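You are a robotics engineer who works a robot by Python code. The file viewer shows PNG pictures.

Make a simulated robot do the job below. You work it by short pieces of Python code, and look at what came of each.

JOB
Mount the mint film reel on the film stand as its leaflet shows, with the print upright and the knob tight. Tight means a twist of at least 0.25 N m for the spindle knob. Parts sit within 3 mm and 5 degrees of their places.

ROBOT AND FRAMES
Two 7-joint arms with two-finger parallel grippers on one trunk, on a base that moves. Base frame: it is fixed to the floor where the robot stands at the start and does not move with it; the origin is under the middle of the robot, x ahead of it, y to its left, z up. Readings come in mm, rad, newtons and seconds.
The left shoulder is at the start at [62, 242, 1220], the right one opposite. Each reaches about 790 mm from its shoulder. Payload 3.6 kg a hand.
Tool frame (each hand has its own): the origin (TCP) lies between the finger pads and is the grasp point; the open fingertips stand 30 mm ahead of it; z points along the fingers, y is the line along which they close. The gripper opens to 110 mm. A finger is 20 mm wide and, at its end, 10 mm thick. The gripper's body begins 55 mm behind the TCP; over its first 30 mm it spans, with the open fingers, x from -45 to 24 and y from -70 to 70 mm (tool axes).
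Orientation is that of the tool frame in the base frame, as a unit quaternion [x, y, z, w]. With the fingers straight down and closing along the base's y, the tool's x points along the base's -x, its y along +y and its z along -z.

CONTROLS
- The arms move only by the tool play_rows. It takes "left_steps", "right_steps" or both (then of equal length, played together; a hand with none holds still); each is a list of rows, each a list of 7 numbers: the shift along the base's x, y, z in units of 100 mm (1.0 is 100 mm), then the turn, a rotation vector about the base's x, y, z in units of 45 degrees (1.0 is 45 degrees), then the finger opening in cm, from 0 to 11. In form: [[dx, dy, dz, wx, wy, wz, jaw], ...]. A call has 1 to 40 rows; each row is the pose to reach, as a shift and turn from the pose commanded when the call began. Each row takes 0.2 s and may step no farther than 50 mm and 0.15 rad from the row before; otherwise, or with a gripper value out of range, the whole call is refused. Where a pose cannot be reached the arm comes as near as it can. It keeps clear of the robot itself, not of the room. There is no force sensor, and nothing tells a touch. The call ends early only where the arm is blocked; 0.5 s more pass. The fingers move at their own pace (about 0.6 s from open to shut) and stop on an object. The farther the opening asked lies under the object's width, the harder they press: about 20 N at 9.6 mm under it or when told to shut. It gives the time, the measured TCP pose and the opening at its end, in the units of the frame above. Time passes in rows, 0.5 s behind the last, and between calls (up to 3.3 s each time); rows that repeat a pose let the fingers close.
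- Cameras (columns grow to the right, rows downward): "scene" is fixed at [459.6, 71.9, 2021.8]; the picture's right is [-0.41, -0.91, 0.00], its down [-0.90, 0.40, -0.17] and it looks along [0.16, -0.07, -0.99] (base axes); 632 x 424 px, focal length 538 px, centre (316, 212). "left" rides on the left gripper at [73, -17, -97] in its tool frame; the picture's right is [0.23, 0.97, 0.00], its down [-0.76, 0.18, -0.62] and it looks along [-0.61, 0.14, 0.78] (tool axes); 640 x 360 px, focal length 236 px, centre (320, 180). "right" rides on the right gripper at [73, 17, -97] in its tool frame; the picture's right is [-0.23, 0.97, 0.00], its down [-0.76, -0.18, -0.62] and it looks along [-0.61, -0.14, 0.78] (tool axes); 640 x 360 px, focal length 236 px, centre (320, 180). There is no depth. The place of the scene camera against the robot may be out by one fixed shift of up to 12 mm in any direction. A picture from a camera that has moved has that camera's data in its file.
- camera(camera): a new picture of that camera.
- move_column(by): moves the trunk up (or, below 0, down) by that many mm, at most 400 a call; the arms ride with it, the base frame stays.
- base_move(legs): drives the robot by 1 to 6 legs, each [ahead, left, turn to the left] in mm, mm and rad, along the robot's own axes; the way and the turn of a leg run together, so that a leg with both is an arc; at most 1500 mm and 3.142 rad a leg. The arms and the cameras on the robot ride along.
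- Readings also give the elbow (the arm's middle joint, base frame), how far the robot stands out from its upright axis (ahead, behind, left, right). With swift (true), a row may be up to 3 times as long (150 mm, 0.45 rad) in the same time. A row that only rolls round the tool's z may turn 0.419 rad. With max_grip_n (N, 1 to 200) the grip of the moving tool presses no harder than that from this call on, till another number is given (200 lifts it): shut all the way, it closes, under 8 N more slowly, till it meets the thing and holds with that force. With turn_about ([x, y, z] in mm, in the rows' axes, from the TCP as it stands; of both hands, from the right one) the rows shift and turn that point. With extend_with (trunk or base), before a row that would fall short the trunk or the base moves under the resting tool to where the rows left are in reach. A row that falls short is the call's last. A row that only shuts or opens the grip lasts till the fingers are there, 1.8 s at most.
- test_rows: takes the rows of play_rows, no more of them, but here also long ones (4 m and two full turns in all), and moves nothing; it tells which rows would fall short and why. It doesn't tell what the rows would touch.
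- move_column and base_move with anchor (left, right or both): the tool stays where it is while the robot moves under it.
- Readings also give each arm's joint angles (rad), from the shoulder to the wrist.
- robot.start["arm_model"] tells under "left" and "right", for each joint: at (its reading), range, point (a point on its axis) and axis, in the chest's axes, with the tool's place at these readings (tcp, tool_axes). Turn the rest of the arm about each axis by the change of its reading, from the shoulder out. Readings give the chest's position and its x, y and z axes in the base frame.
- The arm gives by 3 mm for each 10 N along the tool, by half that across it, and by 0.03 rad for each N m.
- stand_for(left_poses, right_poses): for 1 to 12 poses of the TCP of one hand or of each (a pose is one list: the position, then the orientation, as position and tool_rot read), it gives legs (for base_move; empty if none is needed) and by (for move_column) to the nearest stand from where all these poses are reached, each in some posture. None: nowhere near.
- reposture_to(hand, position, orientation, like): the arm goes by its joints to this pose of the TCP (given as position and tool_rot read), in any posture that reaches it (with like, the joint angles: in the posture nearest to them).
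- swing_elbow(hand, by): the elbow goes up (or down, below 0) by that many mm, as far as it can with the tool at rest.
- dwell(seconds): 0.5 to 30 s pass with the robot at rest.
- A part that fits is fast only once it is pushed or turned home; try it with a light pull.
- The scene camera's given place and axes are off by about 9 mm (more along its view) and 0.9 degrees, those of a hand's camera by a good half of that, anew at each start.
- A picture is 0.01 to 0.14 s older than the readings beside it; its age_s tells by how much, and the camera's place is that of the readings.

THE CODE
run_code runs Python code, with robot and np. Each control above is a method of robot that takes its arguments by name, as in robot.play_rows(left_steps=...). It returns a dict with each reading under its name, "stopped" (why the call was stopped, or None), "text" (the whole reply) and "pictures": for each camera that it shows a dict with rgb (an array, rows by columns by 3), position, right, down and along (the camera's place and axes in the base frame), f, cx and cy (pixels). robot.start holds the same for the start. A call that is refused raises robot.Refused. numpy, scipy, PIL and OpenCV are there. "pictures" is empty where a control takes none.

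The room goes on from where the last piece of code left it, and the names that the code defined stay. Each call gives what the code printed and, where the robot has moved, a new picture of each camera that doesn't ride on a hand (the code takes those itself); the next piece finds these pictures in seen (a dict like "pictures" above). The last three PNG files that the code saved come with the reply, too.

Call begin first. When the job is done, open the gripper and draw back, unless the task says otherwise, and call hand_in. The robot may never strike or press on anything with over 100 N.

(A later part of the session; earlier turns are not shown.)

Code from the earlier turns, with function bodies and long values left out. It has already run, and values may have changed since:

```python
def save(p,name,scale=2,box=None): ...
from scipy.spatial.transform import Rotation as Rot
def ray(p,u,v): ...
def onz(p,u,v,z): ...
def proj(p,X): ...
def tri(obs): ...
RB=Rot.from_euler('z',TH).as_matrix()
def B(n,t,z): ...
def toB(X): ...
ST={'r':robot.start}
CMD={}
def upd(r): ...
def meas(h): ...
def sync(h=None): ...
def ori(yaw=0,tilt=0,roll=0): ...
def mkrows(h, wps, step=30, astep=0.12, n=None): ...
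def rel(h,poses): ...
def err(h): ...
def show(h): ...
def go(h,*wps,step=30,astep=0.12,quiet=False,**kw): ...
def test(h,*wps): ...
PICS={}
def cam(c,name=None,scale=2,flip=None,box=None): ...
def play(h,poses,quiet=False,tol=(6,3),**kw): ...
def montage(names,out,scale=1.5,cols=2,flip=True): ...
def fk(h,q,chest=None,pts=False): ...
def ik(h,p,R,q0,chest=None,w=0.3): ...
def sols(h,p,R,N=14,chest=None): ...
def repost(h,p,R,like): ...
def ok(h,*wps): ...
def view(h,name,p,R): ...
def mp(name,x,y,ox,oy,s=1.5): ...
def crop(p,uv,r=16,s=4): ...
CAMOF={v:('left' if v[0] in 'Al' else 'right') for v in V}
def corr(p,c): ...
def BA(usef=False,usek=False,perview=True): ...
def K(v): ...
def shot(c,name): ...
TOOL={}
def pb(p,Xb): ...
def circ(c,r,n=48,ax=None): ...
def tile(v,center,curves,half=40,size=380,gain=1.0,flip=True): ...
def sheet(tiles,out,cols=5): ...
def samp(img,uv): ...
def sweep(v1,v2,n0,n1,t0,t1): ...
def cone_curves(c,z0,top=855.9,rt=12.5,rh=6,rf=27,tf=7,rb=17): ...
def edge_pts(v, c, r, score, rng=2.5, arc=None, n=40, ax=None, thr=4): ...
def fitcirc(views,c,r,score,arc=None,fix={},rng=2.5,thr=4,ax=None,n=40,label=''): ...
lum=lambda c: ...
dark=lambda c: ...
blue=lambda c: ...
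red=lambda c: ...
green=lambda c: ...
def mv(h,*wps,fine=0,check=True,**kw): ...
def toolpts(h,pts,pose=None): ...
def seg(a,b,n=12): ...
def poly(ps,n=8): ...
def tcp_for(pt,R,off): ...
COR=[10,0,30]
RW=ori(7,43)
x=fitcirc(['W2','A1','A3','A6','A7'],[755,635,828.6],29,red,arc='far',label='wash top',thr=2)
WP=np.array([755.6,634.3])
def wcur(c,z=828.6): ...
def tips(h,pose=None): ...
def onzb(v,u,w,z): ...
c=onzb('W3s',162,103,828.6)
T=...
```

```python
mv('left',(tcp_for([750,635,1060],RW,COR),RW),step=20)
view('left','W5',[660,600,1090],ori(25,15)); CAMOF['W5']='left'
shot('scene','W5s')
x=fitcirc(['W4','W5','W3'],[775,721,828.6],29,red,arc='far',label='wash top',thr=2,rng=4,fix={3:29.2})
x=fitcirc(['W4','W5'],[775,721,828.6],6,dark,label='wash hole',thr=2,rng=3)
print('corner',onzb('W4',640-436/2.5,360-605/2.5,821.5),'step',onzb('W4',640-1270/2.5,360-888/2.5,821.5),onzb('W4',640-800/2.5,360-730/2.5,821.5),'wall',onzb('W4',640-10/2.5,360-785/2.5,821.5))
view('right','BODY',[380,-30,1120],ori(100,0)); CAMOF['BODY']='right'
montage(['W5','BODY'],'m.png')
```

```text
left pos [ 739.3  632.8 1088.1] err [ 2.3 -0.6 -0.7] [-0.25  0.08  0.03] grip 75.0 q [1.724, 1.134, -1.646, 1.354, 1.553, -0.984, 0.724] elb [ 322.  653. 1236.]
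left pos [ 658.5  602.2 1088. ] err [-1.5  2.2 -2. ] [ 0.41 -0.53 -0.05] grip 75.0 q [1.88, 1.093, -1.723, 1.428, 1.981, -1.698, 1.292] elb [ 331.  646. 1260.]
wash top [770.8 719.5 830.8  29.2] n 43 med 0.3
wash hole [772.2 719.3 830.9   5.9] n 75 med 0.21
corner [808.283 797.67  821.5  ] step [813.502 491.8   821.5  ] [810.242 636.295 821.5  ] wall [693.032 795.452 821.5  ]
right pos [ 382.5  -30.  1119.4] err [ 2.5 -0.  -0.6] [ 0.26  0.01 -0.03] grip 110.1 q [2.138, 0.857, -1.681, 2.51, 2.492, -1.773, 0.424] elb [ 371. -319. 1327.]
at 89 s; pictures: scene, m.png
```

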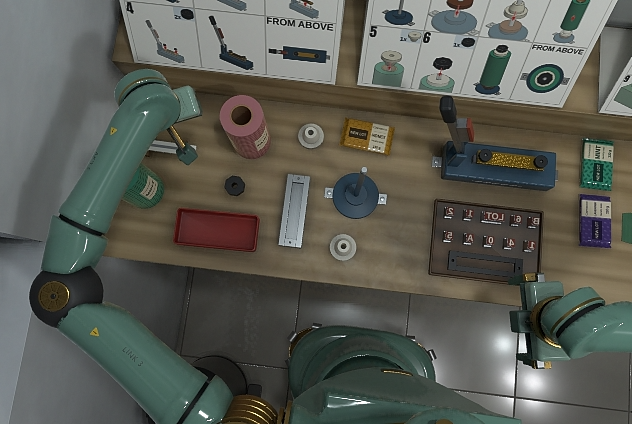

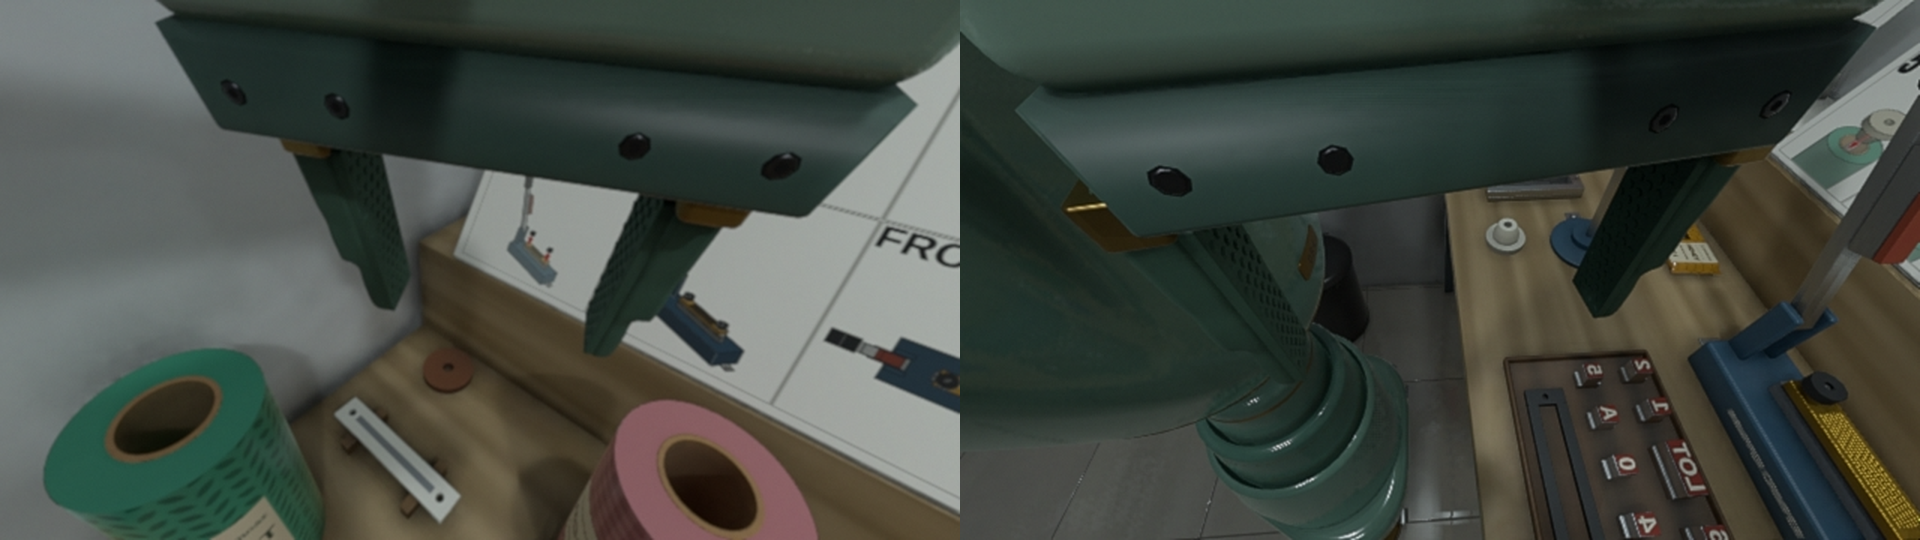

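```python
def ont(v,u,w,t):
    o,d=ray(K(v),u,w); o=toB(o); d=toB(d); return o+d*(t-o[1])/d[1]
for x,y in [(363,255),(360,290),(385,350),(410,385),(448,400)]:
    print(ont('BODY',640-x/1.5,360-y/1.5,136).round())
print(toB(ST['r']['chest position']))
for yaw,tilt in [(20,30),(25,30),(20,25),(15,20)]:
  R_=ori(yaw,tilt)
  for ch in [(70,0,0),(70,0,-80),(90,0,-80)]:
    q,e=ik('left',tcp_for([771.5,719.4,823],R_,COR),R_,[1.5,1,-1.7,1.2,1.5,-1,0.9],ch); Pq=fk('left',q,ch,True)
    sg=seg(Pq[3],Pq[5],30); dd=np.hypot(np.maximum(np.hypot(sg[:,0]-565,sg[:,1]-723)-42,0),np.maximum(sg[:,2]-991,0))
    print(yaw,tilt,ch,q.round(2),round(e,1),'elb',Pq[3].round(),'wr',Pq[5].round(),'dmin',dd.min().round(),dd[-1].round())
```

```text
[273. 136. 952.]
[255. 136. 894.]
[252. 136. 746.]
[266. 136. 609.]
[326. 136. 523.]
[ 145.342  140.693 1230.7  ]
20 30 (70, 0, 0) [ 1.25  0.94 -1.61  0.8   1.67 -0.71  0.5 ] 0.0 elb [ 423.  617. 1141.] wr [ 676.  685. 1018.] dmin 64.0 81.0
20 30 (70, 0, -80) [ 1.44  1.07 -1.65  1.03  1.64 -0.9   0.66] 0.0 elb [ 403.  643. 1104.] wr [ 676.  685. 1018.] dmin 54.0 81.0
20 30 (90, 0, -80) [ 1.45  1.15 -1.67  1.15  1.6  -0.89  0.72] 0.0 elb [ 403.  655. 1110.] wr [ 676.  685. 1018.] dmin 54.0 81.0
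25 30 (70, 0, 0) [ 1.28  0.93 -1.65  0.82  1.6  -0.72  0.68] 0.0 elb [ 426.  615. 1144.] wr [ 680.  677. 1018.] dmin 69.0 86.0
25 30 (70, 0, -80) [ 1.45  1.06 -1.67  1.04  1.58 -0.92  0.81] 0.0 elb [ 406.  641. 1106.] wr [ 680.  677. 1018.] dmin 58.0 86.0
25 30 (90, 0, -80) [ 1.46  1.14 -1.69  1.17  1.54 -0.92  0.88] 0.0 elb [ 406.  654. 1111.] wr [ 680.  677. 1018.] dmin 58.0 86.0
20 25 (70, 0, 0) [ 1.25  0.86 -1.52  0.64  1.79 -0.87  0.38] 0.0 elb [ 440.  599. 1135.] wr [ 693.  691. 1027.] dmin 76.0 97.0
20 25 (70, 0, -80) [ 1.44  1.01 -1.6   0.9   1.76 -1.03  0.57] 0.0 elb [ 420.  631. 1101.] wr [ 693.  691. 1027.] dmin 64.0 97.0
20 25 (90, 0, -80) [ 1.45  1.09 -1.64  1.04  1.73 -1.01  0.64] 0.0 elb [ 418.  646. 1108.] wr [ 693.  691. 1027.] dmin 64.0 97.0
15 20 (70, 0, 0) [ 1.29  0.65 -1.59  0.19  2.14 -1.03 -0.  ] 1.0 elb [ 480.  548. 1127.] wr [ 707.  702. 1033.] dmin 90.0 110.0
15 20 (70, 0, -80) [ 1.42  0.92 -1.51  0.71  1.89 -1.18  0.37] 0.0 elb [ 440.  613. 1095.] wr [ 708.  702. 1033.] dmin 70.0 111.0
15 20 (90, 0, -80) [ 1.43  1.02 -1.57  0.89  1.87 -1.15  0.45] 0.0 elb [ 435.  634. 1103.] wr [ 708.  702. 1033.] dmin 70.0 111.0
at 89 s; pictures: none, as the robot has not moved
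```

```python
mv('right',([450,60,1130],ori(70,20)))
r=upd(robot.base_move(legs=[[70,0,0]])); print(r['stopped'],r['robot x, y, heading'],toB(r['chest position']))
upd(robot.dwell(seconds=0.5)); sync()
RW=ori(20,30); WP=np.array([771.5,719.4])
mv('left',(tcp_for([755,705,1050],RW,COR),RW,7.0))
mv('left',(tcp_for([762,715,900],RW,COR),RW),step=15)
upd(robot.dwell(seconds=0.5))
shot('left','W6'); shot('right','W6r'); shot('scene','W6s')
x=fitcirc(['W6','W5'],[*WP,830.8],6,dark,label='wash hole',thr=2,rng=3)
T=[tile('W6',[*WP,850],wcur(WP,830.8)+[tips('left')],half=80,size=640,gain=1.6),tile('W6r',[660,680,990],[],half=200,size=640,gain=1.3),tile('W6s',[660,660,1000],[],half=160,size=640)]
sheet(T,'m.png')
```

```text
right pos [ 450.8   58.8 1129.9] err [ 0.8 -1.2 -0.1] [-0.15  0.14 -0.02] grip 110.1 q [2.032, 0.733, -1.632, 2.327, 2.157, -1.419, 0.792] elb [ 400. -288. 1316.]
None [224.4, 28.6, -0.538] [ 215.179  139.107 1232.4  ]
left pos [ 747.6  704.3 1078.8] err [-1.4  1.4 -2.2] [0.06 0.12 0.05] grip 70.1 q [1.749, 1.227, -1.621, 1.304, 1.726, -1.318, 0.846] elb [ 363.  667. 1239.]
left pos [757.2 713.  932.6] err [1.1 0.1 1.6] [0.06 0.12 0.05] grip 70.1 q [1.482, 1.115, -1.726, 1.114, 1.621, -0.874, 0.712] elb [ 396.  648. 1192.]
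wash hole [771.4 720.  831.5   6.1] n 75 med 0.19
at 97 s; pictures: scene, m.png
```

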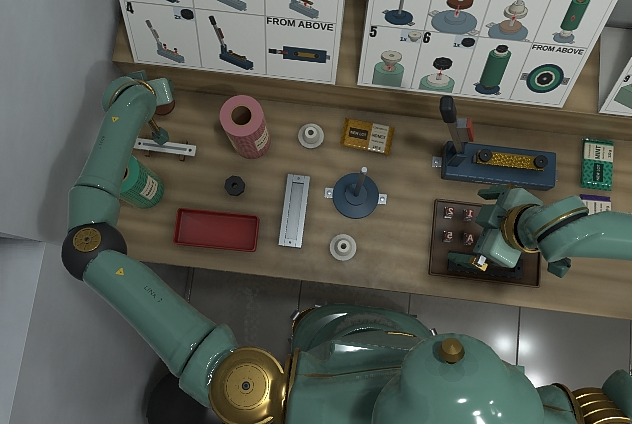

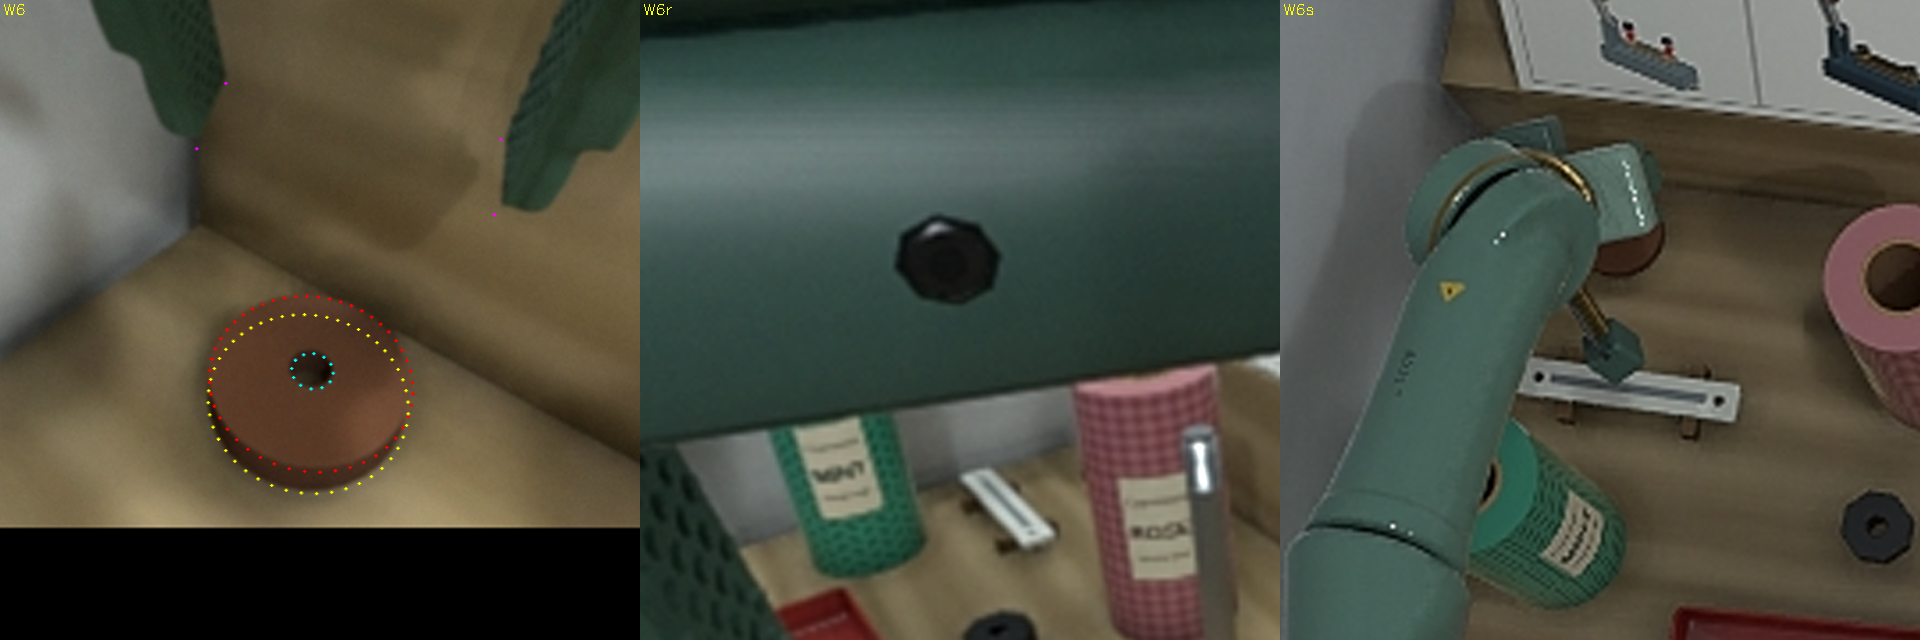

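```python
def nudge(h,d=(0,0,0),rot=(0,0,0),jaw=None,n=1,hold=0,**kw):
    j=CMD[h][2] if jaw is None else jaw
    d=RB@np.array(d,float)/100; w=RB@np.array(rot,float)/45
    rows=[[float(x) for x in list(d*i/n)+list(w*i/n)+[j]] for i in range(1,n+1)]
    rows+=[rows[-1]]*hold
    r=upd(robot.play_rows(**{h+'_steps':rows},**kw)); CMD[h][2]=j
    if r['stopped'] or 'out of reach' in r['text']: print('STOP',r['stopped'],r['text'])
    return toB(meas(h)[0])
p0=toB(meas('left')[0]); cum=np.zeros(3)
for d in [(0,0,0),(0,0,0),(0,0,2),(0,0,2),(0,0,2),(0,0,-2),(0,0,-2),(0,0,-2),(0,1,0),(0,1,0),(0,-1,0),(0,-1,0),(-1,0,0),(-1,0,0),(1,0,0),(1,0,0)]:
    cum+=d; p=nudge('left',d); print(cum,(p-p0).round(1),'res',(p-p0-cum).round(1),toB(ST['r']['chest position']).round(1))
```

```text
[0. 0. 0.] [-1.  -0.8  0. ] res [-1.  -0.8  0. ] [ 216.2  140.2 1229.7]
[0. 0. 0.] [-1.  -0.8  0.1] res [-1.  -0.8  0.1] [ 216.1  140.1 1229.7]
[0. 0. 2.] [ 0.2 -0.7  3.1] res [ 0.2 -0.7  1.1] [ 216.1  140.1 1229.7]
[0. 0. 4.] [-0.5 -1.8  3.9] res [-0.5 -1.8 -0.1] [ 216.1  140.  1229.7]
[0. 0. 6.] [ 0.7 -1.8  6.6] res [ 0.7 -1.8  0.6] [ 216.1  140.  1229.7]
[0. 0. 4.] [-1.2 -2.1  4.2] res [-1.2 -2.1  0.2] [ 216.2  140.2 1229.7]
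[0. 0. 2.] [ 0.6 -2.1  2.5] res [ 0.6 -2.1  0.5] [ 216.2  140.1 1229.7]
[0. 0. 0.] [-0.8 -1.3 -0.3] res [-0.8 -1.3 -0.3] [ 216.2  140.2 1229.7]
[0. 1. 0.] [-0.1 -1.4  1.3] res [-0.1 -2.4  1.3] [ 216.1  140.1 1229.7]
[0. 2. 0.] [1.1 0.8 1.3] res [ 1.1 -1.2  1.3] [ 216.2  140.2 1229.7]
[0. 1. 0.] [-0.  -0.7  1.5] res [-0.  -1.7  1.5] [ 216.2  140.2 1229.7]
[0. 0. 0.] [ 0.9 -0.6  3.1] res [ 0.9 -0.6  3.1] [ 216.2  140.2 1229.7]
[-1.  0.  0.] [ 0.4 -0.7  2.6] res [ 1.4 -0.7  2.6] [ 216.2  140.2 1229.7]
[-2.  0.  0.] [-1.9 -2.3 -0.1] res [ 0.1 -2.3 -0.1] [ 216.1  140.1 1229.7]
[-1.  0.  0.] [-0.3 -2.   1.6] res [ 0.7 -2.   1.6] [ 216.2  140.2 1229.7]
[0. 0. 0.] [-0.1 -3.2  0.8] res [-0.1 -3.2  0.8] [ 216.2  140.1 1229.7]
at 105 s; pictures: scene
```

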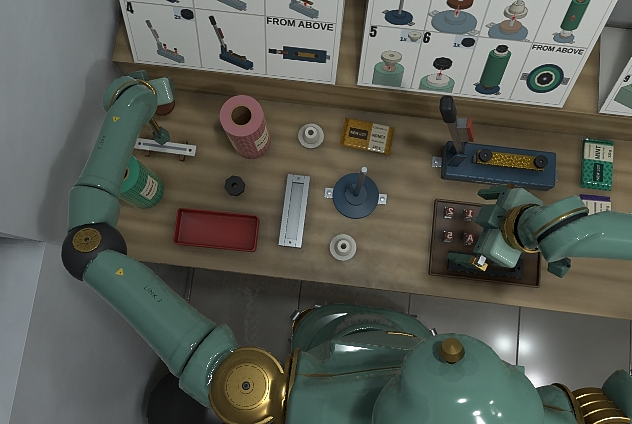

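```python
for i,d in enumerate([(0,0,1),(0,0,-1),(0,1,0),(0,-1,0),(0,0,0),(0,0,0.2),(0,0,-0.2),(1,0,0),(-1,0,0),(0,0,0.1)]):
    cum+=d; p=nudge('left',d); shot('left','N%d'%i)
    a,A=meas('left'); cp=A.inv().apply(PICS['N%d'%i]['position']-a)
    print(cum,'res',(p-p0-cum).round(1),'cam in tool',cp.round(1),end=' ')
    fitcirc(['N%d'%i],[*WP,831],6,dark,fix={2:831,3:6.1},thr=2,rng=3)
```

```text
[0. 0. 1.] res [ 0.  -2.9  1.2] cam in tool [ 71.4 -17.2 -97.5]  [771.7 719.7 831.    6.1] n 40 med 0.12
[0. 0. 0.] res [ 0.  -2.   0.7] cam in tool [ 70.9 -17.1 -96.4]  [771.2 720.5 831.    6.1] n 40 med 0.12
[0. 1. 0.] res [ 2.3 -2.4  2.3] cam in tool [ 73.2 -16.  -96.7]  [770.7 720.4 831.    6.1] n 40 med 0.16
[0. 0. 0.] res [ 1.3 -1.3  1.5] cam in tool [ 73.7 -17.8 -96.8]  [770.4 719.6 831.    6.1] n 40 med 0.1
[0. 0. 0.] res [ 1.2 -1.2  1.4] cam in tool [ 73.7 -17.8 -96.9]  [770.5 719.6 831.    6.1] n 40 med 0.19
[0.  0.  0.2] res [ 1.3 -1.1  1.3] cam in tool [ 73.8 -17.8 -96.8]  [770.5 719.5 831.    6.1] n 40 med 0.2
[0. 0. 0.] res [ 1.3 -1.1  1.5] cam in tool [ 73.8 -17.8 -96.8]  [770.4 719.5 831.    6.1] n 40 med 0.1
[1. 0. 0.] res [ 1.4 -2.2  2. ] cam in tool [ 73.  -16.9 -97.1]  [771.3 720.2 831.    6.1] n 40 med 0.11
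[0. 0. 0.] res [ 2.  -2.3  1.5] cam in tool [ 73.  -16.9 -97.1]  [771.2 720.2 831.    6.1] n 40 med 0.19
[0.  0.  0.1] res [ 2.  -2.3  1.4] cam in tool [ 73.7 -16.6 -97.1]  [770.  720.1 831.    6.1] n 40 med 0.11
at 110 s; pictures: scene
```

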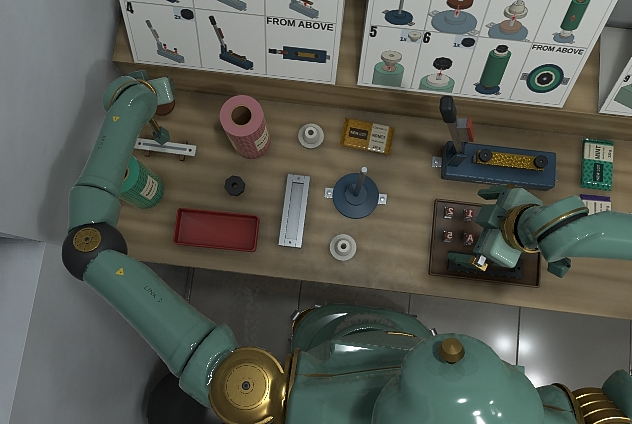

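```python
cums=np.cumsum([(0,0,1),(0,0,-1),(0,1,0),(0,-1,0),(0,0,0),(0,0,0.2),(0,0,-0.2),(1,0,0),(-1,0,0),(0,0,0.1)],0)
for i in range(10):
    p=dict(PICS['N1']); p['rgb']=PICS['N%d'%i]['rgb']; p.pop('_g',None); p['position']=PICS['N1']['position']+RB@cums[i]; PICS['tmp']=p; CAMOF['tmp']='left'
    fitcirc(['tmp'],[*WP,831],6,dark,fix={2:831,3:6.1},thr=2,rng=3,label=str(cums[i]))
```

```text
[0. 0. 1.] [771.  720.5 831.    6.1] n 40 med 0.11
[0. 0. 0.] [771.2 720.5 831.    6.1] n 40 med 0.12
[0. 1. 0.] [770.6 720.1 831.    6.1] n 40 med 0.13
[0. 0. 0.] [771.4 720.5 831.    6.1] n 40 med 0.1
[0. 0. 0.] [771.5 720.5 831.    6.1] n 40 med 0.2
[0.  0.  0.2] [771.7 720.4 831.    6.1] n 40 med 0.18
[0. 0. 0.] [771.5 720.3 831.    6.1] n 40 med 0.11
[1. 0. 0.] [771.2 720.6 831.    6.1] n 40 med 0.11
[0. 0. 0.] [770.8 720.9 831.    6.1] n 40 med 0.11
[0.  0.  0.1] [771.  721.  831.    6.1] n 40 med 0.11
at 110 s; pictures: none, as the robot has not moved
```

```python
CT={}
for h in ['left','right']:
    ps=[];Rs=[]
    for n in TOOL:
        if CAMOF[n]==h:
            a,A=TOOL[n][h]; p=PICS[n]; ps.append(A.inv().apply(p['position']-a)); Rs.append((A.inv()*Rot.from_matrix(np.array([p['right'],p['down'],p['along']]).T)).as_quat())
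    CT[h]=(np.mean(ps,0),Rot.from_quat(Rs).mean()); print(h,len(ps),CT[h][0],np.std(ps,0),CT[h][1].as_matrix().T,np.degrees((Rot.from_quat(Rs)*CT[h][1].inv()).as_rotvec().std(0)))
sync('left')
mv('left',(tcp_for([770,719.6,860],RW,COR),RW),step=10)
shot('left','W7')
x=fitcirc(['W7'],[*WP,831],6,dark,fix={2:831,3:6.1},thr=2,rng=3)
c=toolpts('left',[COR])[0]; print(c)
nudge('left',np.array([770,719.6,836])-c,n=4)
shot('left','W8'); shot('scene','W8s'); print(toolpts('left',[COR]))
T=[tile('W7',[*WP,840],wcur(WP,830.8),half=60,size=640,gain=1.6),tile('W8',[*WP,835],wcur(WP,830.8)+[tips('left')],half=55,size=640,gain=1.6),tile('W8s',[660,660,1000],[],half=160,size=640)]
sheet(T,'m.png')
```

```text
left 15 [ 72.695 -17.356 -96.933] [1.025 0.586 0.671] [[ 0.227  0.974  0.   ]
 [-0.761  0.177 -0.624]
 [-0.608  0.142  0.781]] [0.056 0.05  0.046]
right 6 [ 71.798  16.588 -97.188] [0.478 0.478 1.039] [[-0.227  0.974  0.001]
 [-0.763 -0.178 -0.621]
 [-0.605 -0.142  0.784]] [0.067 0.076 0.07 ]
left pos [761.6 717.5 891.9] err [-2.5  0.   0.9] [-0.02 -0.31  0.1 ] grip 70.1 q [1.372, 1.042, -1.696, 0.976, 1.639, -0.763, 0.614] elb [ 409.  634. 1169.]
 [771.6 720.1 831.    6.1] n 40 med 0.19
[767.706 719.642 860.952]
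[[770.362 720.659 832.552]]
at 112 s; pictures: scene, m.png
```

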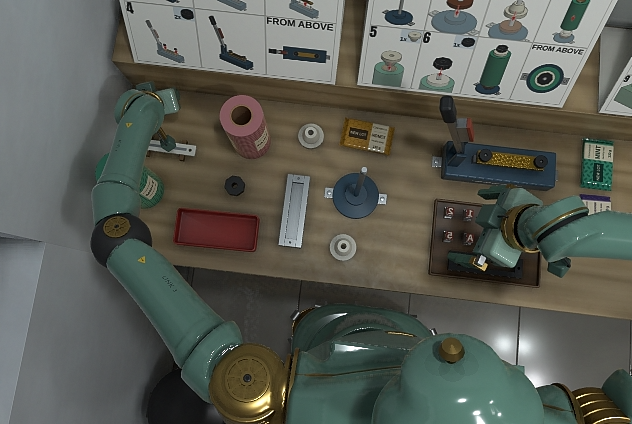

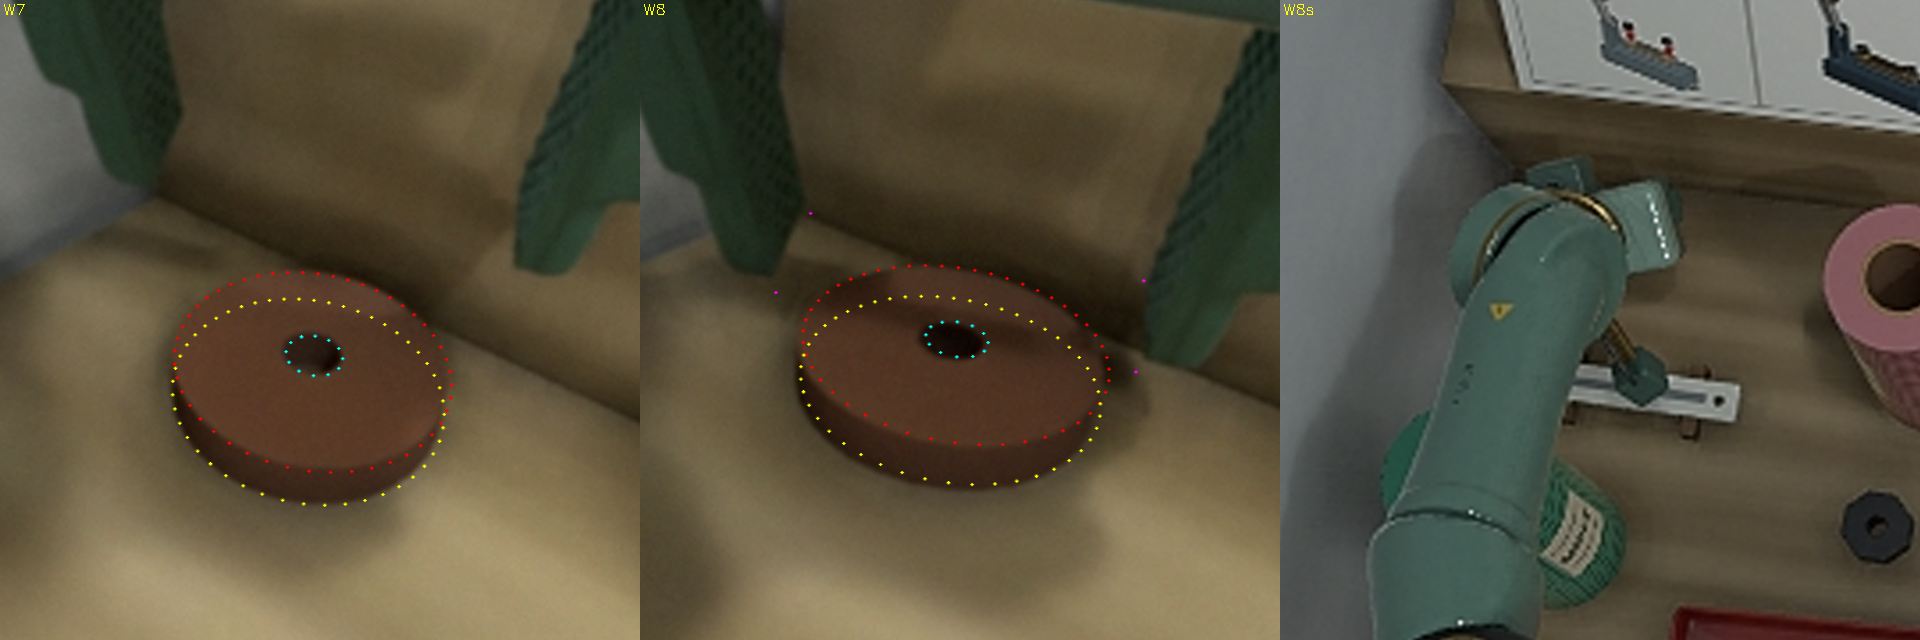

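```python
CT['left']=(np.array([72.6,-17.1,-97.]),CT['left'][1]); CT['right']=(np.array([72.4,17.0,-97.]),CT['right'][1])
def est(n):
    h=CAMOF[n]; a,A=TOOL[n][h]; p=PICS[n]
    Rc=Rot.from_matrix(np.array([p['right'],p['down'],p['along']]).T); A2=Rc*CT[h][1].inv()
    a2=p['position']-A2.apply(CT[h][0]); return (a+a2)/2,A2
def fixedpose(n,ref,shift):
    p=dict(PICS[ref]); p['rgb']=PICS[n]['rgb']; p.pop('_g',None); p['position']=PICS[ref]['position']+RB@np.array(shift,float); PICS['tmp']=p; CAMOF['tmp']=CAMOF[ref]; return 'tmp'
x0=fitcirc(['W8'],[*WP,831],6,dark,fix={0:771.4,3:6.1},thr=2,rng=3)
print(toolpts('left',[COR],est('W8')))
cz=0
for i,d in enumerate([4,3,2,1.5]):
    cz-=d; nudge('left',(0,0,-d)); shot('left','N')
    fitcirc([fixedpose('N','W8',(0,0,cz))],x0[:3],6,dark,fix={0:771.4,3:6.1},thr=2,rng=3,label=str((cz,toolpts('left',[COR],est('N')).round(1))))
sheet([tile('N',[*WP,830],wcur(WP,830.8)+[tips('left',est('N'))],half=55,size=900,gain=1.8)],'m.png')
```

```text
[771.4 720.5 829.9   6.1] n 40 med 0.19
[[770.059 720.511 832.974]]
(-4, array([[769.7, 720.3, 829.9]])) [771.4 720.1 829.4   6.1] n 40 med 0.11
(-7, array([[770. , 719.8, 827.2]])) [771.4 721.  829.6   6.1] n 40 med 0.19
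(-9, array([[769.9, 719.6, 825.7]])) [771.4 721.2 829.    6.1] n 40 med 0.15
(-10.5, array([[770.1, 718.7, 823.7]])) [771.4 721.8 829.    6.1] n 40 med 0.12
at 114 s; pictures: scene, m.png
```

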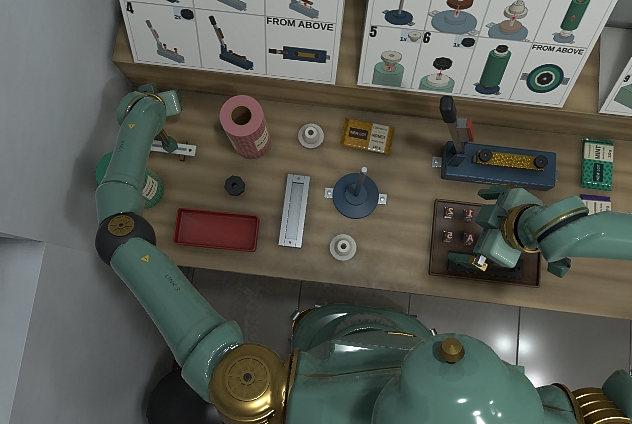

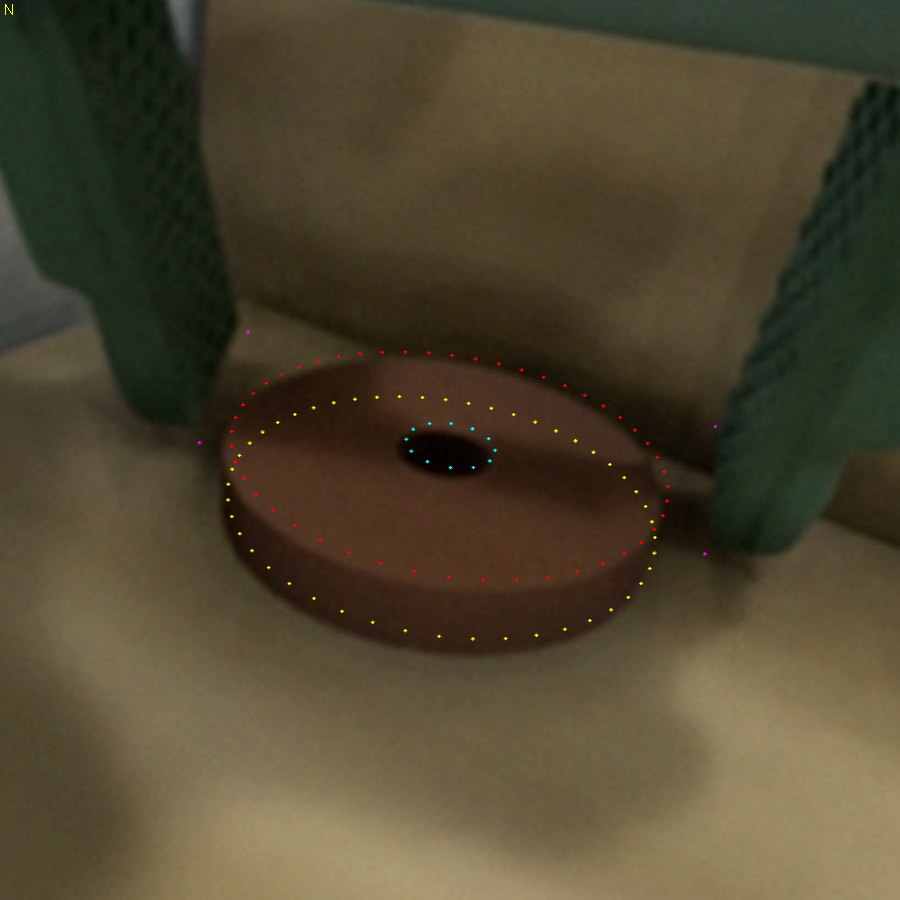

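```python
for i,d in enumerate([1.5,1.5,1.5]):
    cz-=d; nudge('left',(0,0.4,-d)); shot('left','N')
    fitcirc([fixedpose('N','W8',(0,0.4*(i+1),cz))],x0[:3],6,dark,fix={0:771.4,3:6.1},thr=2,rng=3,label=str((cz,toolpts('left',[COR],est('N')).round(1))))
sheet([tile('N',[*WP,830],[],half=55,size=900,gain=1.8)],'m.png')
```

```text
(-12.0, array([[770.6, 719.7, 823. ]])) [771.4 720.7 828.4   6.1] n 40 med 0.19
(-13.5, array([[771.9, 721.2, 822. ]])) [771.4 721.  828.3   6.1] n 40 med 0.18
(-15.0, array([[770. , 720.9, 819.4]])) [771.4 721.2 828.3   6.1] n 40 med 0.18
at 116 s; pictures: scene, m.png
```

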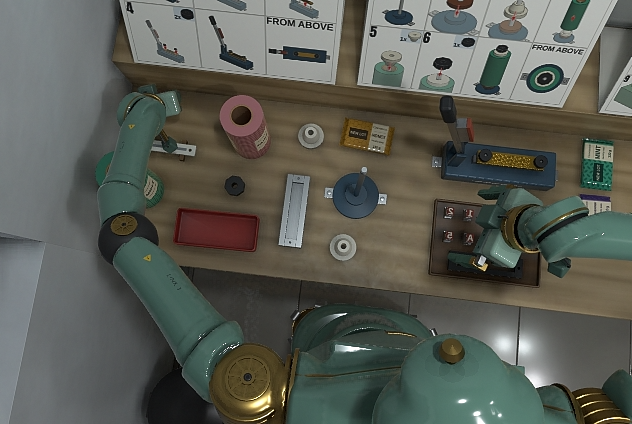

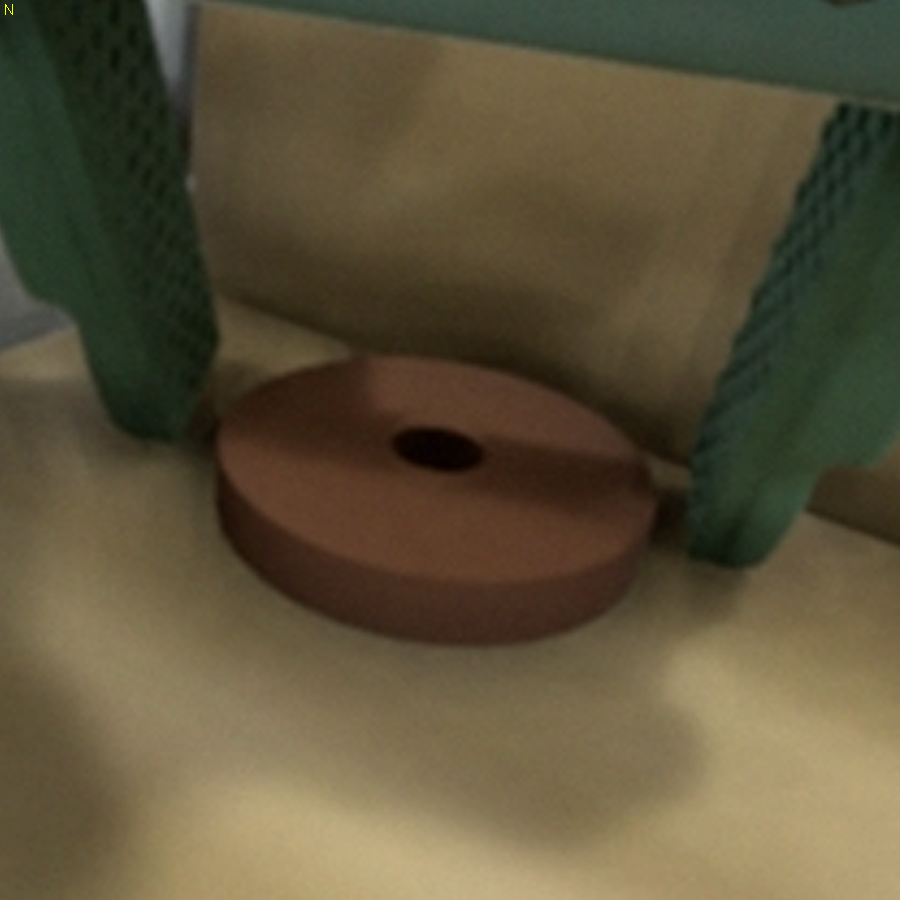

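```python
nudge('left',jaw=0,hold=2,max_grip_n=15); print(ST['r']['left_grip_width'])
shot('left','W9')
nudge('left',(-5,-2,25),n=5); print(ST['r']['left_grip_width'])
shot('left','W10')
sheet([tile(n,toolpts('left',[[8,0,25]],est(n))[0],[],half=55,size=800,gain=1.8) for n in ['W9','W10']],'m.png')
```

```text
55.8
55.8
at 118 s; pictures: scene, m.png
```

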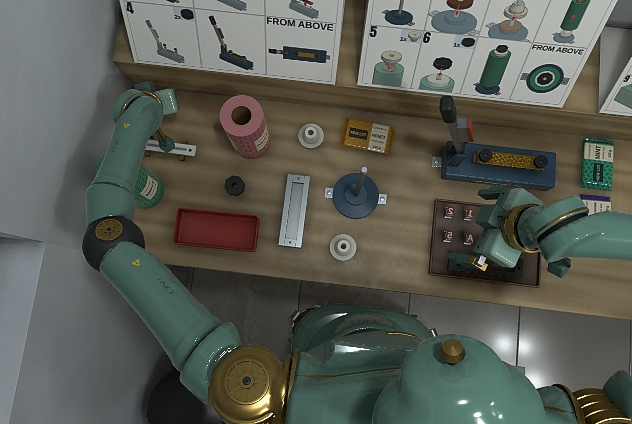

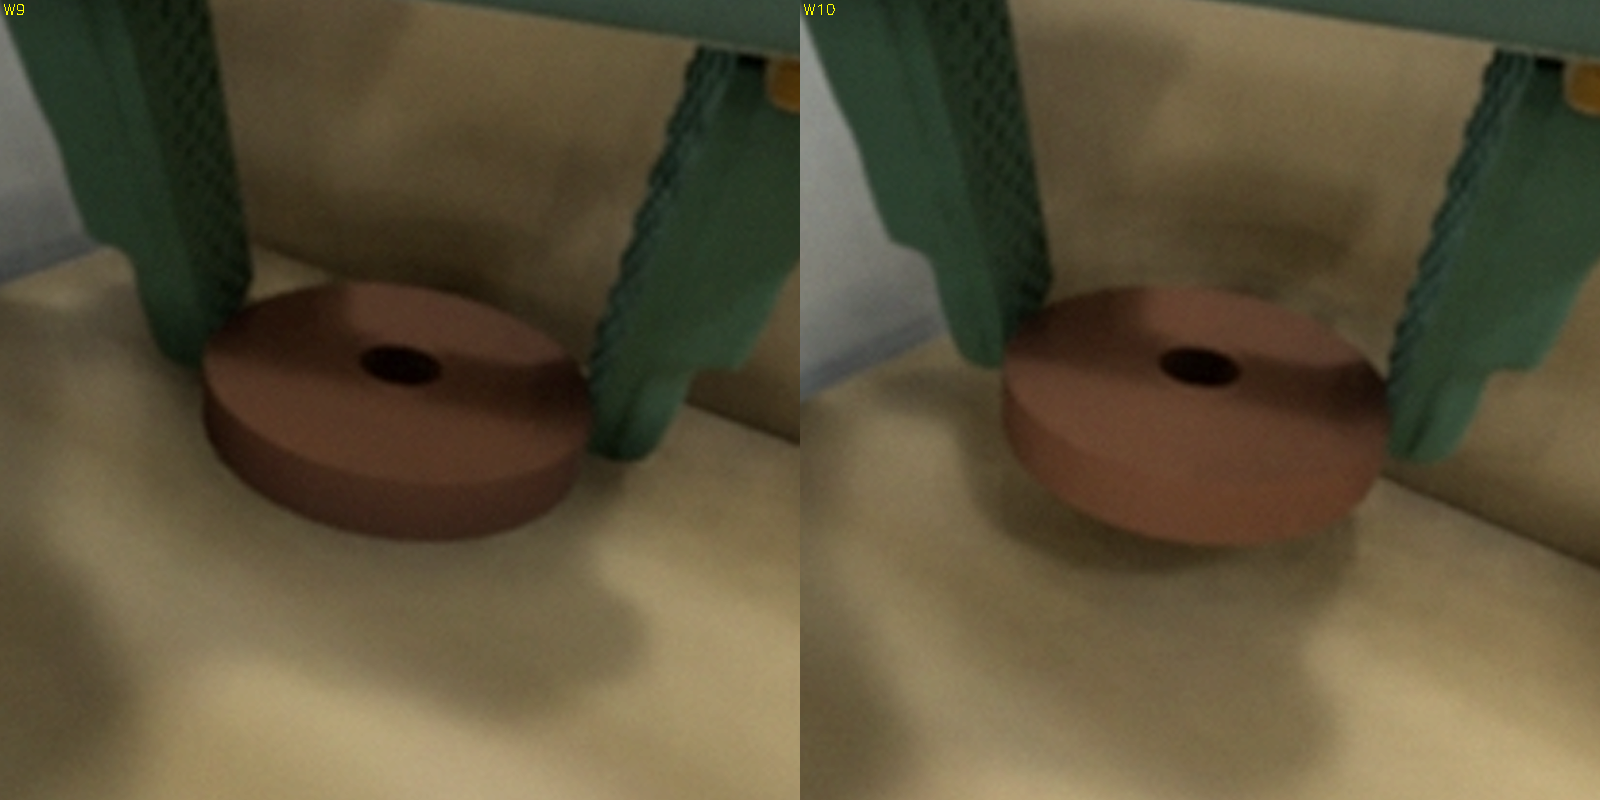

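```python
mv('left',(tcp_for([750,700,1080],RW,COR),RW),step=15)
mv('left',(tcp_for([700,600,1110],RW,COR),ori(0,30)),step=20)
mv('right',([470,-90,1150],ori(50,15)))
r=upd(robot.base_move(legs=[[-70,0,0]])); print(r['stopped'],r['robot x, y, heading'],toB(r['chest position']))
upd(robot.dwell(seconds=0.5)); sync()
R30=ori(-45,30)
mv('left',(tcp_for([510,380,1110],ori(-35,30),COR),ori(-35,30)),(tcp_for([490,140,1090],R30,COR),R30),(tcp_for([490,140,870],R30,COR),R30),step=20)
shot('left','W11'); print(ST['r']['left_grip_width'])
montage(['W11'],'m.png',2,1)
```

```text
left pos [ 743.1  697.5 1110.5] err [-0.9 -0.3 -0.5] [-0.4  -0.25 -0.46] grip 55.8 q [1.82, 1.239, -1.607, 1.34, 1.772, -1.415, 0.88] elb [ 362.  670. 1244.]
left pos [ 695.8  600.1 1142.3] err [1.8 2.3 1.3] [0.24 0.01 0.16] grip 55.8 q [1.861, 1.36, -1.538, 1.742, 1.89, -1.531, 0.846] elb [ 330.  680. 1246.]
right hand would fall short: row 3 (row 3: joint 4 at its end (1 is at the shoulder); short by 52.0 mm and 0.105 rad; the last pose is in reach with the trunk moved by -50.0 mm; with extend_with the robot looks for a place from which the rows are in reach)
Traceback (most recent call last):
  File "code36", line 4, in <module>
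    mv('right',([470,-90,1150],ori(50,15)))
    ~~^^^^^^^^^^^^^^^^^^^^^^^^^^^^^^^^^^^^^
  File "code20", line 3, in mv
    if check and not ok(h,*wps): raise RuntimeError('not in reach')
                                 ^^^^^^^^^^^^^^^^^^^^^^^^^^^^^^^^^^
RuntimeError: not in reach
at 123 s; pictures: scene
```

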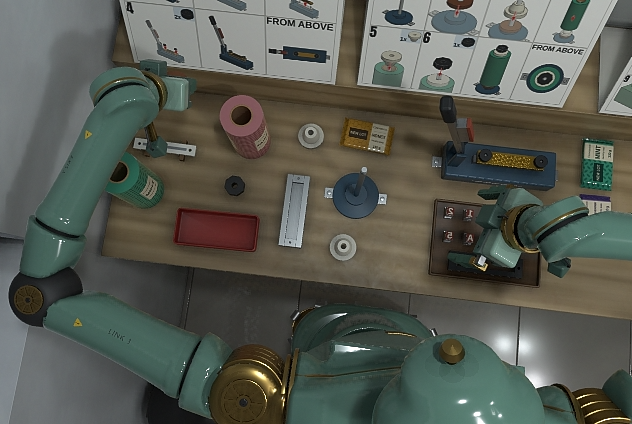

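```python
r=upd(robot.base_move(legs=[[-70,0,0]])); print(r['stopped'],r['robot x, y, heading'],toB(r['chest position']))
upd(robot.dwell(seconds=0.5)); sync()
mv('right',([480,-110,1170],ori(50,10)))
R30=ori(-45,30)
mv('left',(tcp_for([540,380,1110],ori(-35,30),COR),ori(-35,30)),(tcp_for([490,140,1090],R30,COR),R30),(tcp_for([490,140,870],R30,COR),R30),step=20)
shot('left','W11'); print(ST['r']['left_grip_width'])
montage(['W11'],'m.png',2,1)
```

```text
None [161.2, 65.9, -0.539] [ 145.481  139.493 1230.9  ]
right pos [ 481.2 -111.7 1170.2] err [ 1.2 -1.7  0.2] [ 0.08  0.22 -0.08] grip 110.1 q [2.244, 1.145, -1.745, 2.215, 2.517, -1.857, 0.794] elb [ 302. -376. 1308.]
left pos [487.6 146.1 899.7] err [ 2.   1.6 -1.3] [-0.44 -0.07  0.05] grip 55.8 q [1.382, 0.466, -1.848, 2.136, 0.998, -1.306, 1.489] elb [ 445.  498. 1128.]
55.8
at 135 s; pictures: scene, m.png
```

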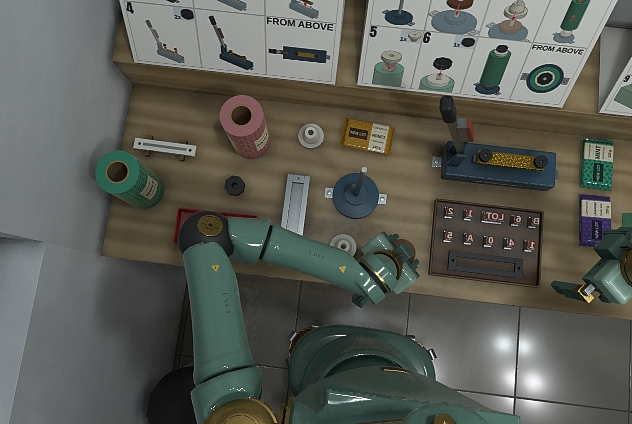

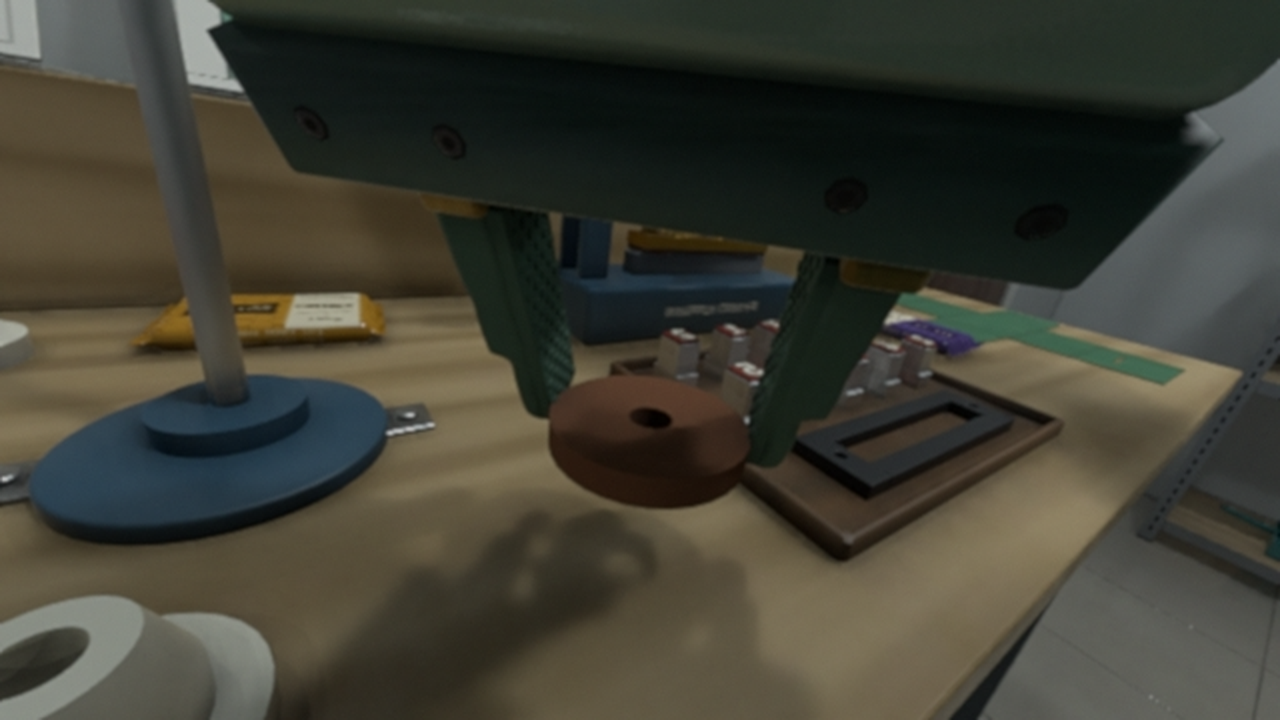

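```python
def cor(h='left',off=COR,name='N'):
    shot(h,name); return toolpts(h,[off],est(name))[0]
c=cor(); nudge('left',np.array([490,140,830])-c,n=5)
c=cor(); print(c); nudge('left',(0,0,820.3-c[2]),n=4)
c=cor(name='W12'); print(c)
nudge('left',jaw=7.2,hold=2); nudge('left',(0,0,10),n=2)
c=cor(name='W13'); x=fitcirc(['W13'],[491,139,830.6],6,dark,fix={2:830.6,3:6.1},thr=2,rng=4)
R45=ori(-45,45)
mv('left',(tcp_for([x[0],x[1],835],R45,COR),R45),step=10,astep=0.06)
c=cor(name='W14'); print(c)
x=fitcirc(['W13','W14'],x[:3],6,dark,fix={2:830.6,3:6.1},thr=2,rng=4)
sheet([tile(n,x[:3],wcur(x[:2],830.6),half=60,size=630,gain=1.6) for n in ['W12','W13','W14']],'m.png')
```

```text
[488.811 137.298 831.535]
[488.964 136.025 821.81 ]
 [488.8 137.1 830.6   6.1] n 40 med 0.2
left pos [479.2 147.1 863.6] err [0.5 0.  0.3] [-0.14 -0.03  0.01] grip 71.5 q [1.148, 0.548, -1.868, 2.129, 0.422, -1.159, 1.56] elb [ 408.  525. 1075.]
[489.508 136.95  835.352]
 [489.  137.1 830.6   6.1] n 80 med 0.3
at 141 s; pictures: scene, m.png
```

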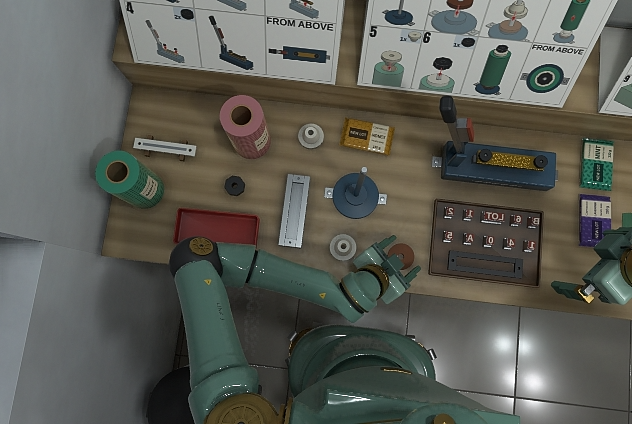

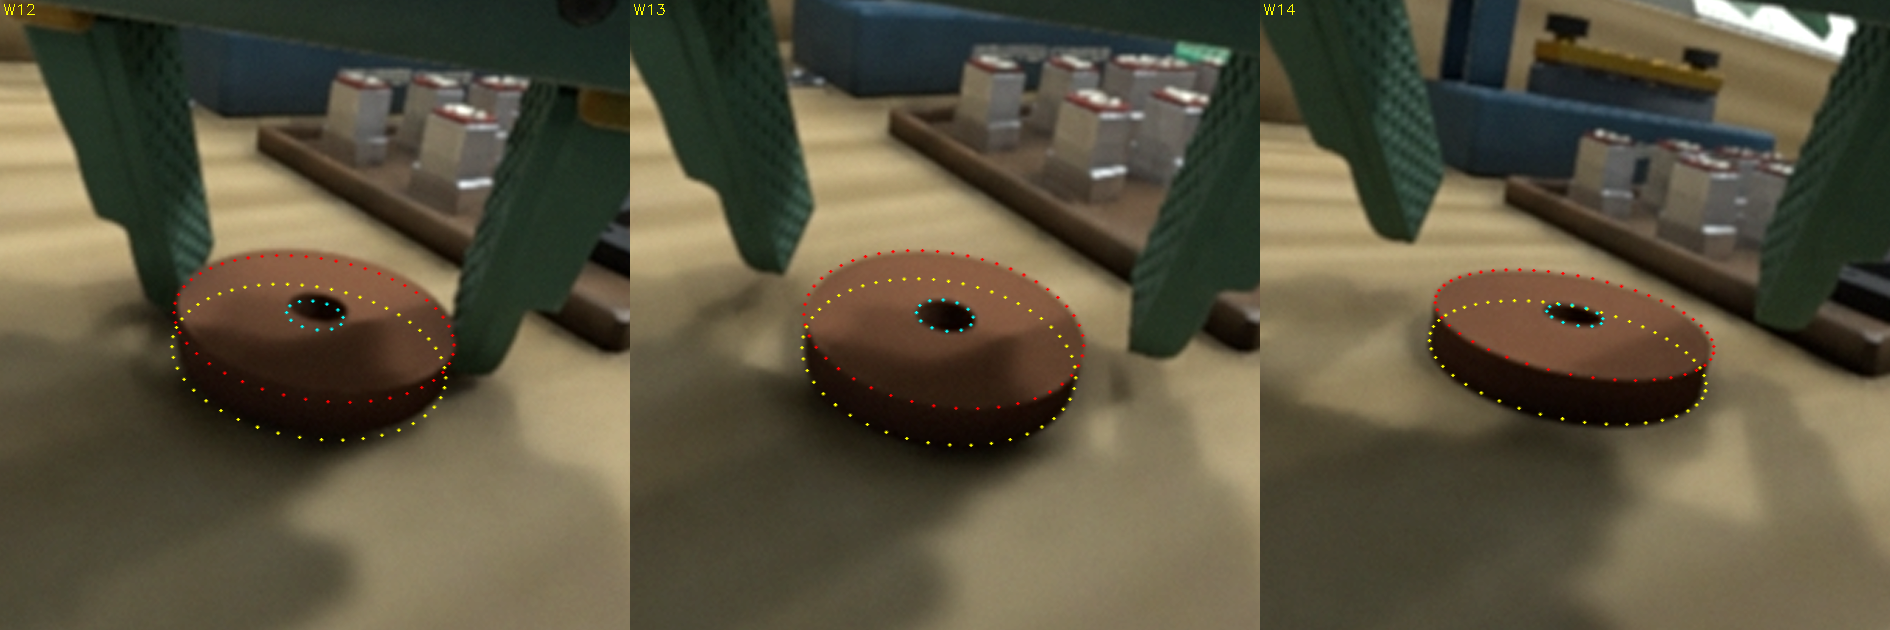

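```python
WP=x[:2].copy()
nudge('left',np.array([*WP,824])-c,n=3); c=cor(name='W15'); print(c)
x0=fitcirc(['W15'],[*WP,830.6],6,dark,fix={0:WP[0],3:6.1},thr=2,rng=3); cz=0
for d in [2,1.5,1.2,1.2]:
    cz-=d; nudge('left',(0,0,-d)); c=cor()
    x1=fitcirc([fixedpose('N','W15',(0,0,cz))],x0[:3],6,dark,fix={0:WP[0],3:6.1},thr=2,rng=3,label=str((cz,c.round(1))))
    if x1[2]<x0[2]-1.0: break
sheet([tile('N',[*WP,828],[],half=55,size=900,gain=1.8)],'m.png')
```

```text
[488.818 136.153 822.323]
 [489.  135.7 829.7   6.1] n 40 med 0.25
(-2, array([488.2, 137.7, 821.4])) [489.  135.9 829.3   6.1] n 40 med 0.32
(-3.5, array([488.3, 137.6, 820.8])) [489.  135.8 828.6   6.1] n 40 med 0.31
at 143 s; pictures: scene, m.png
```

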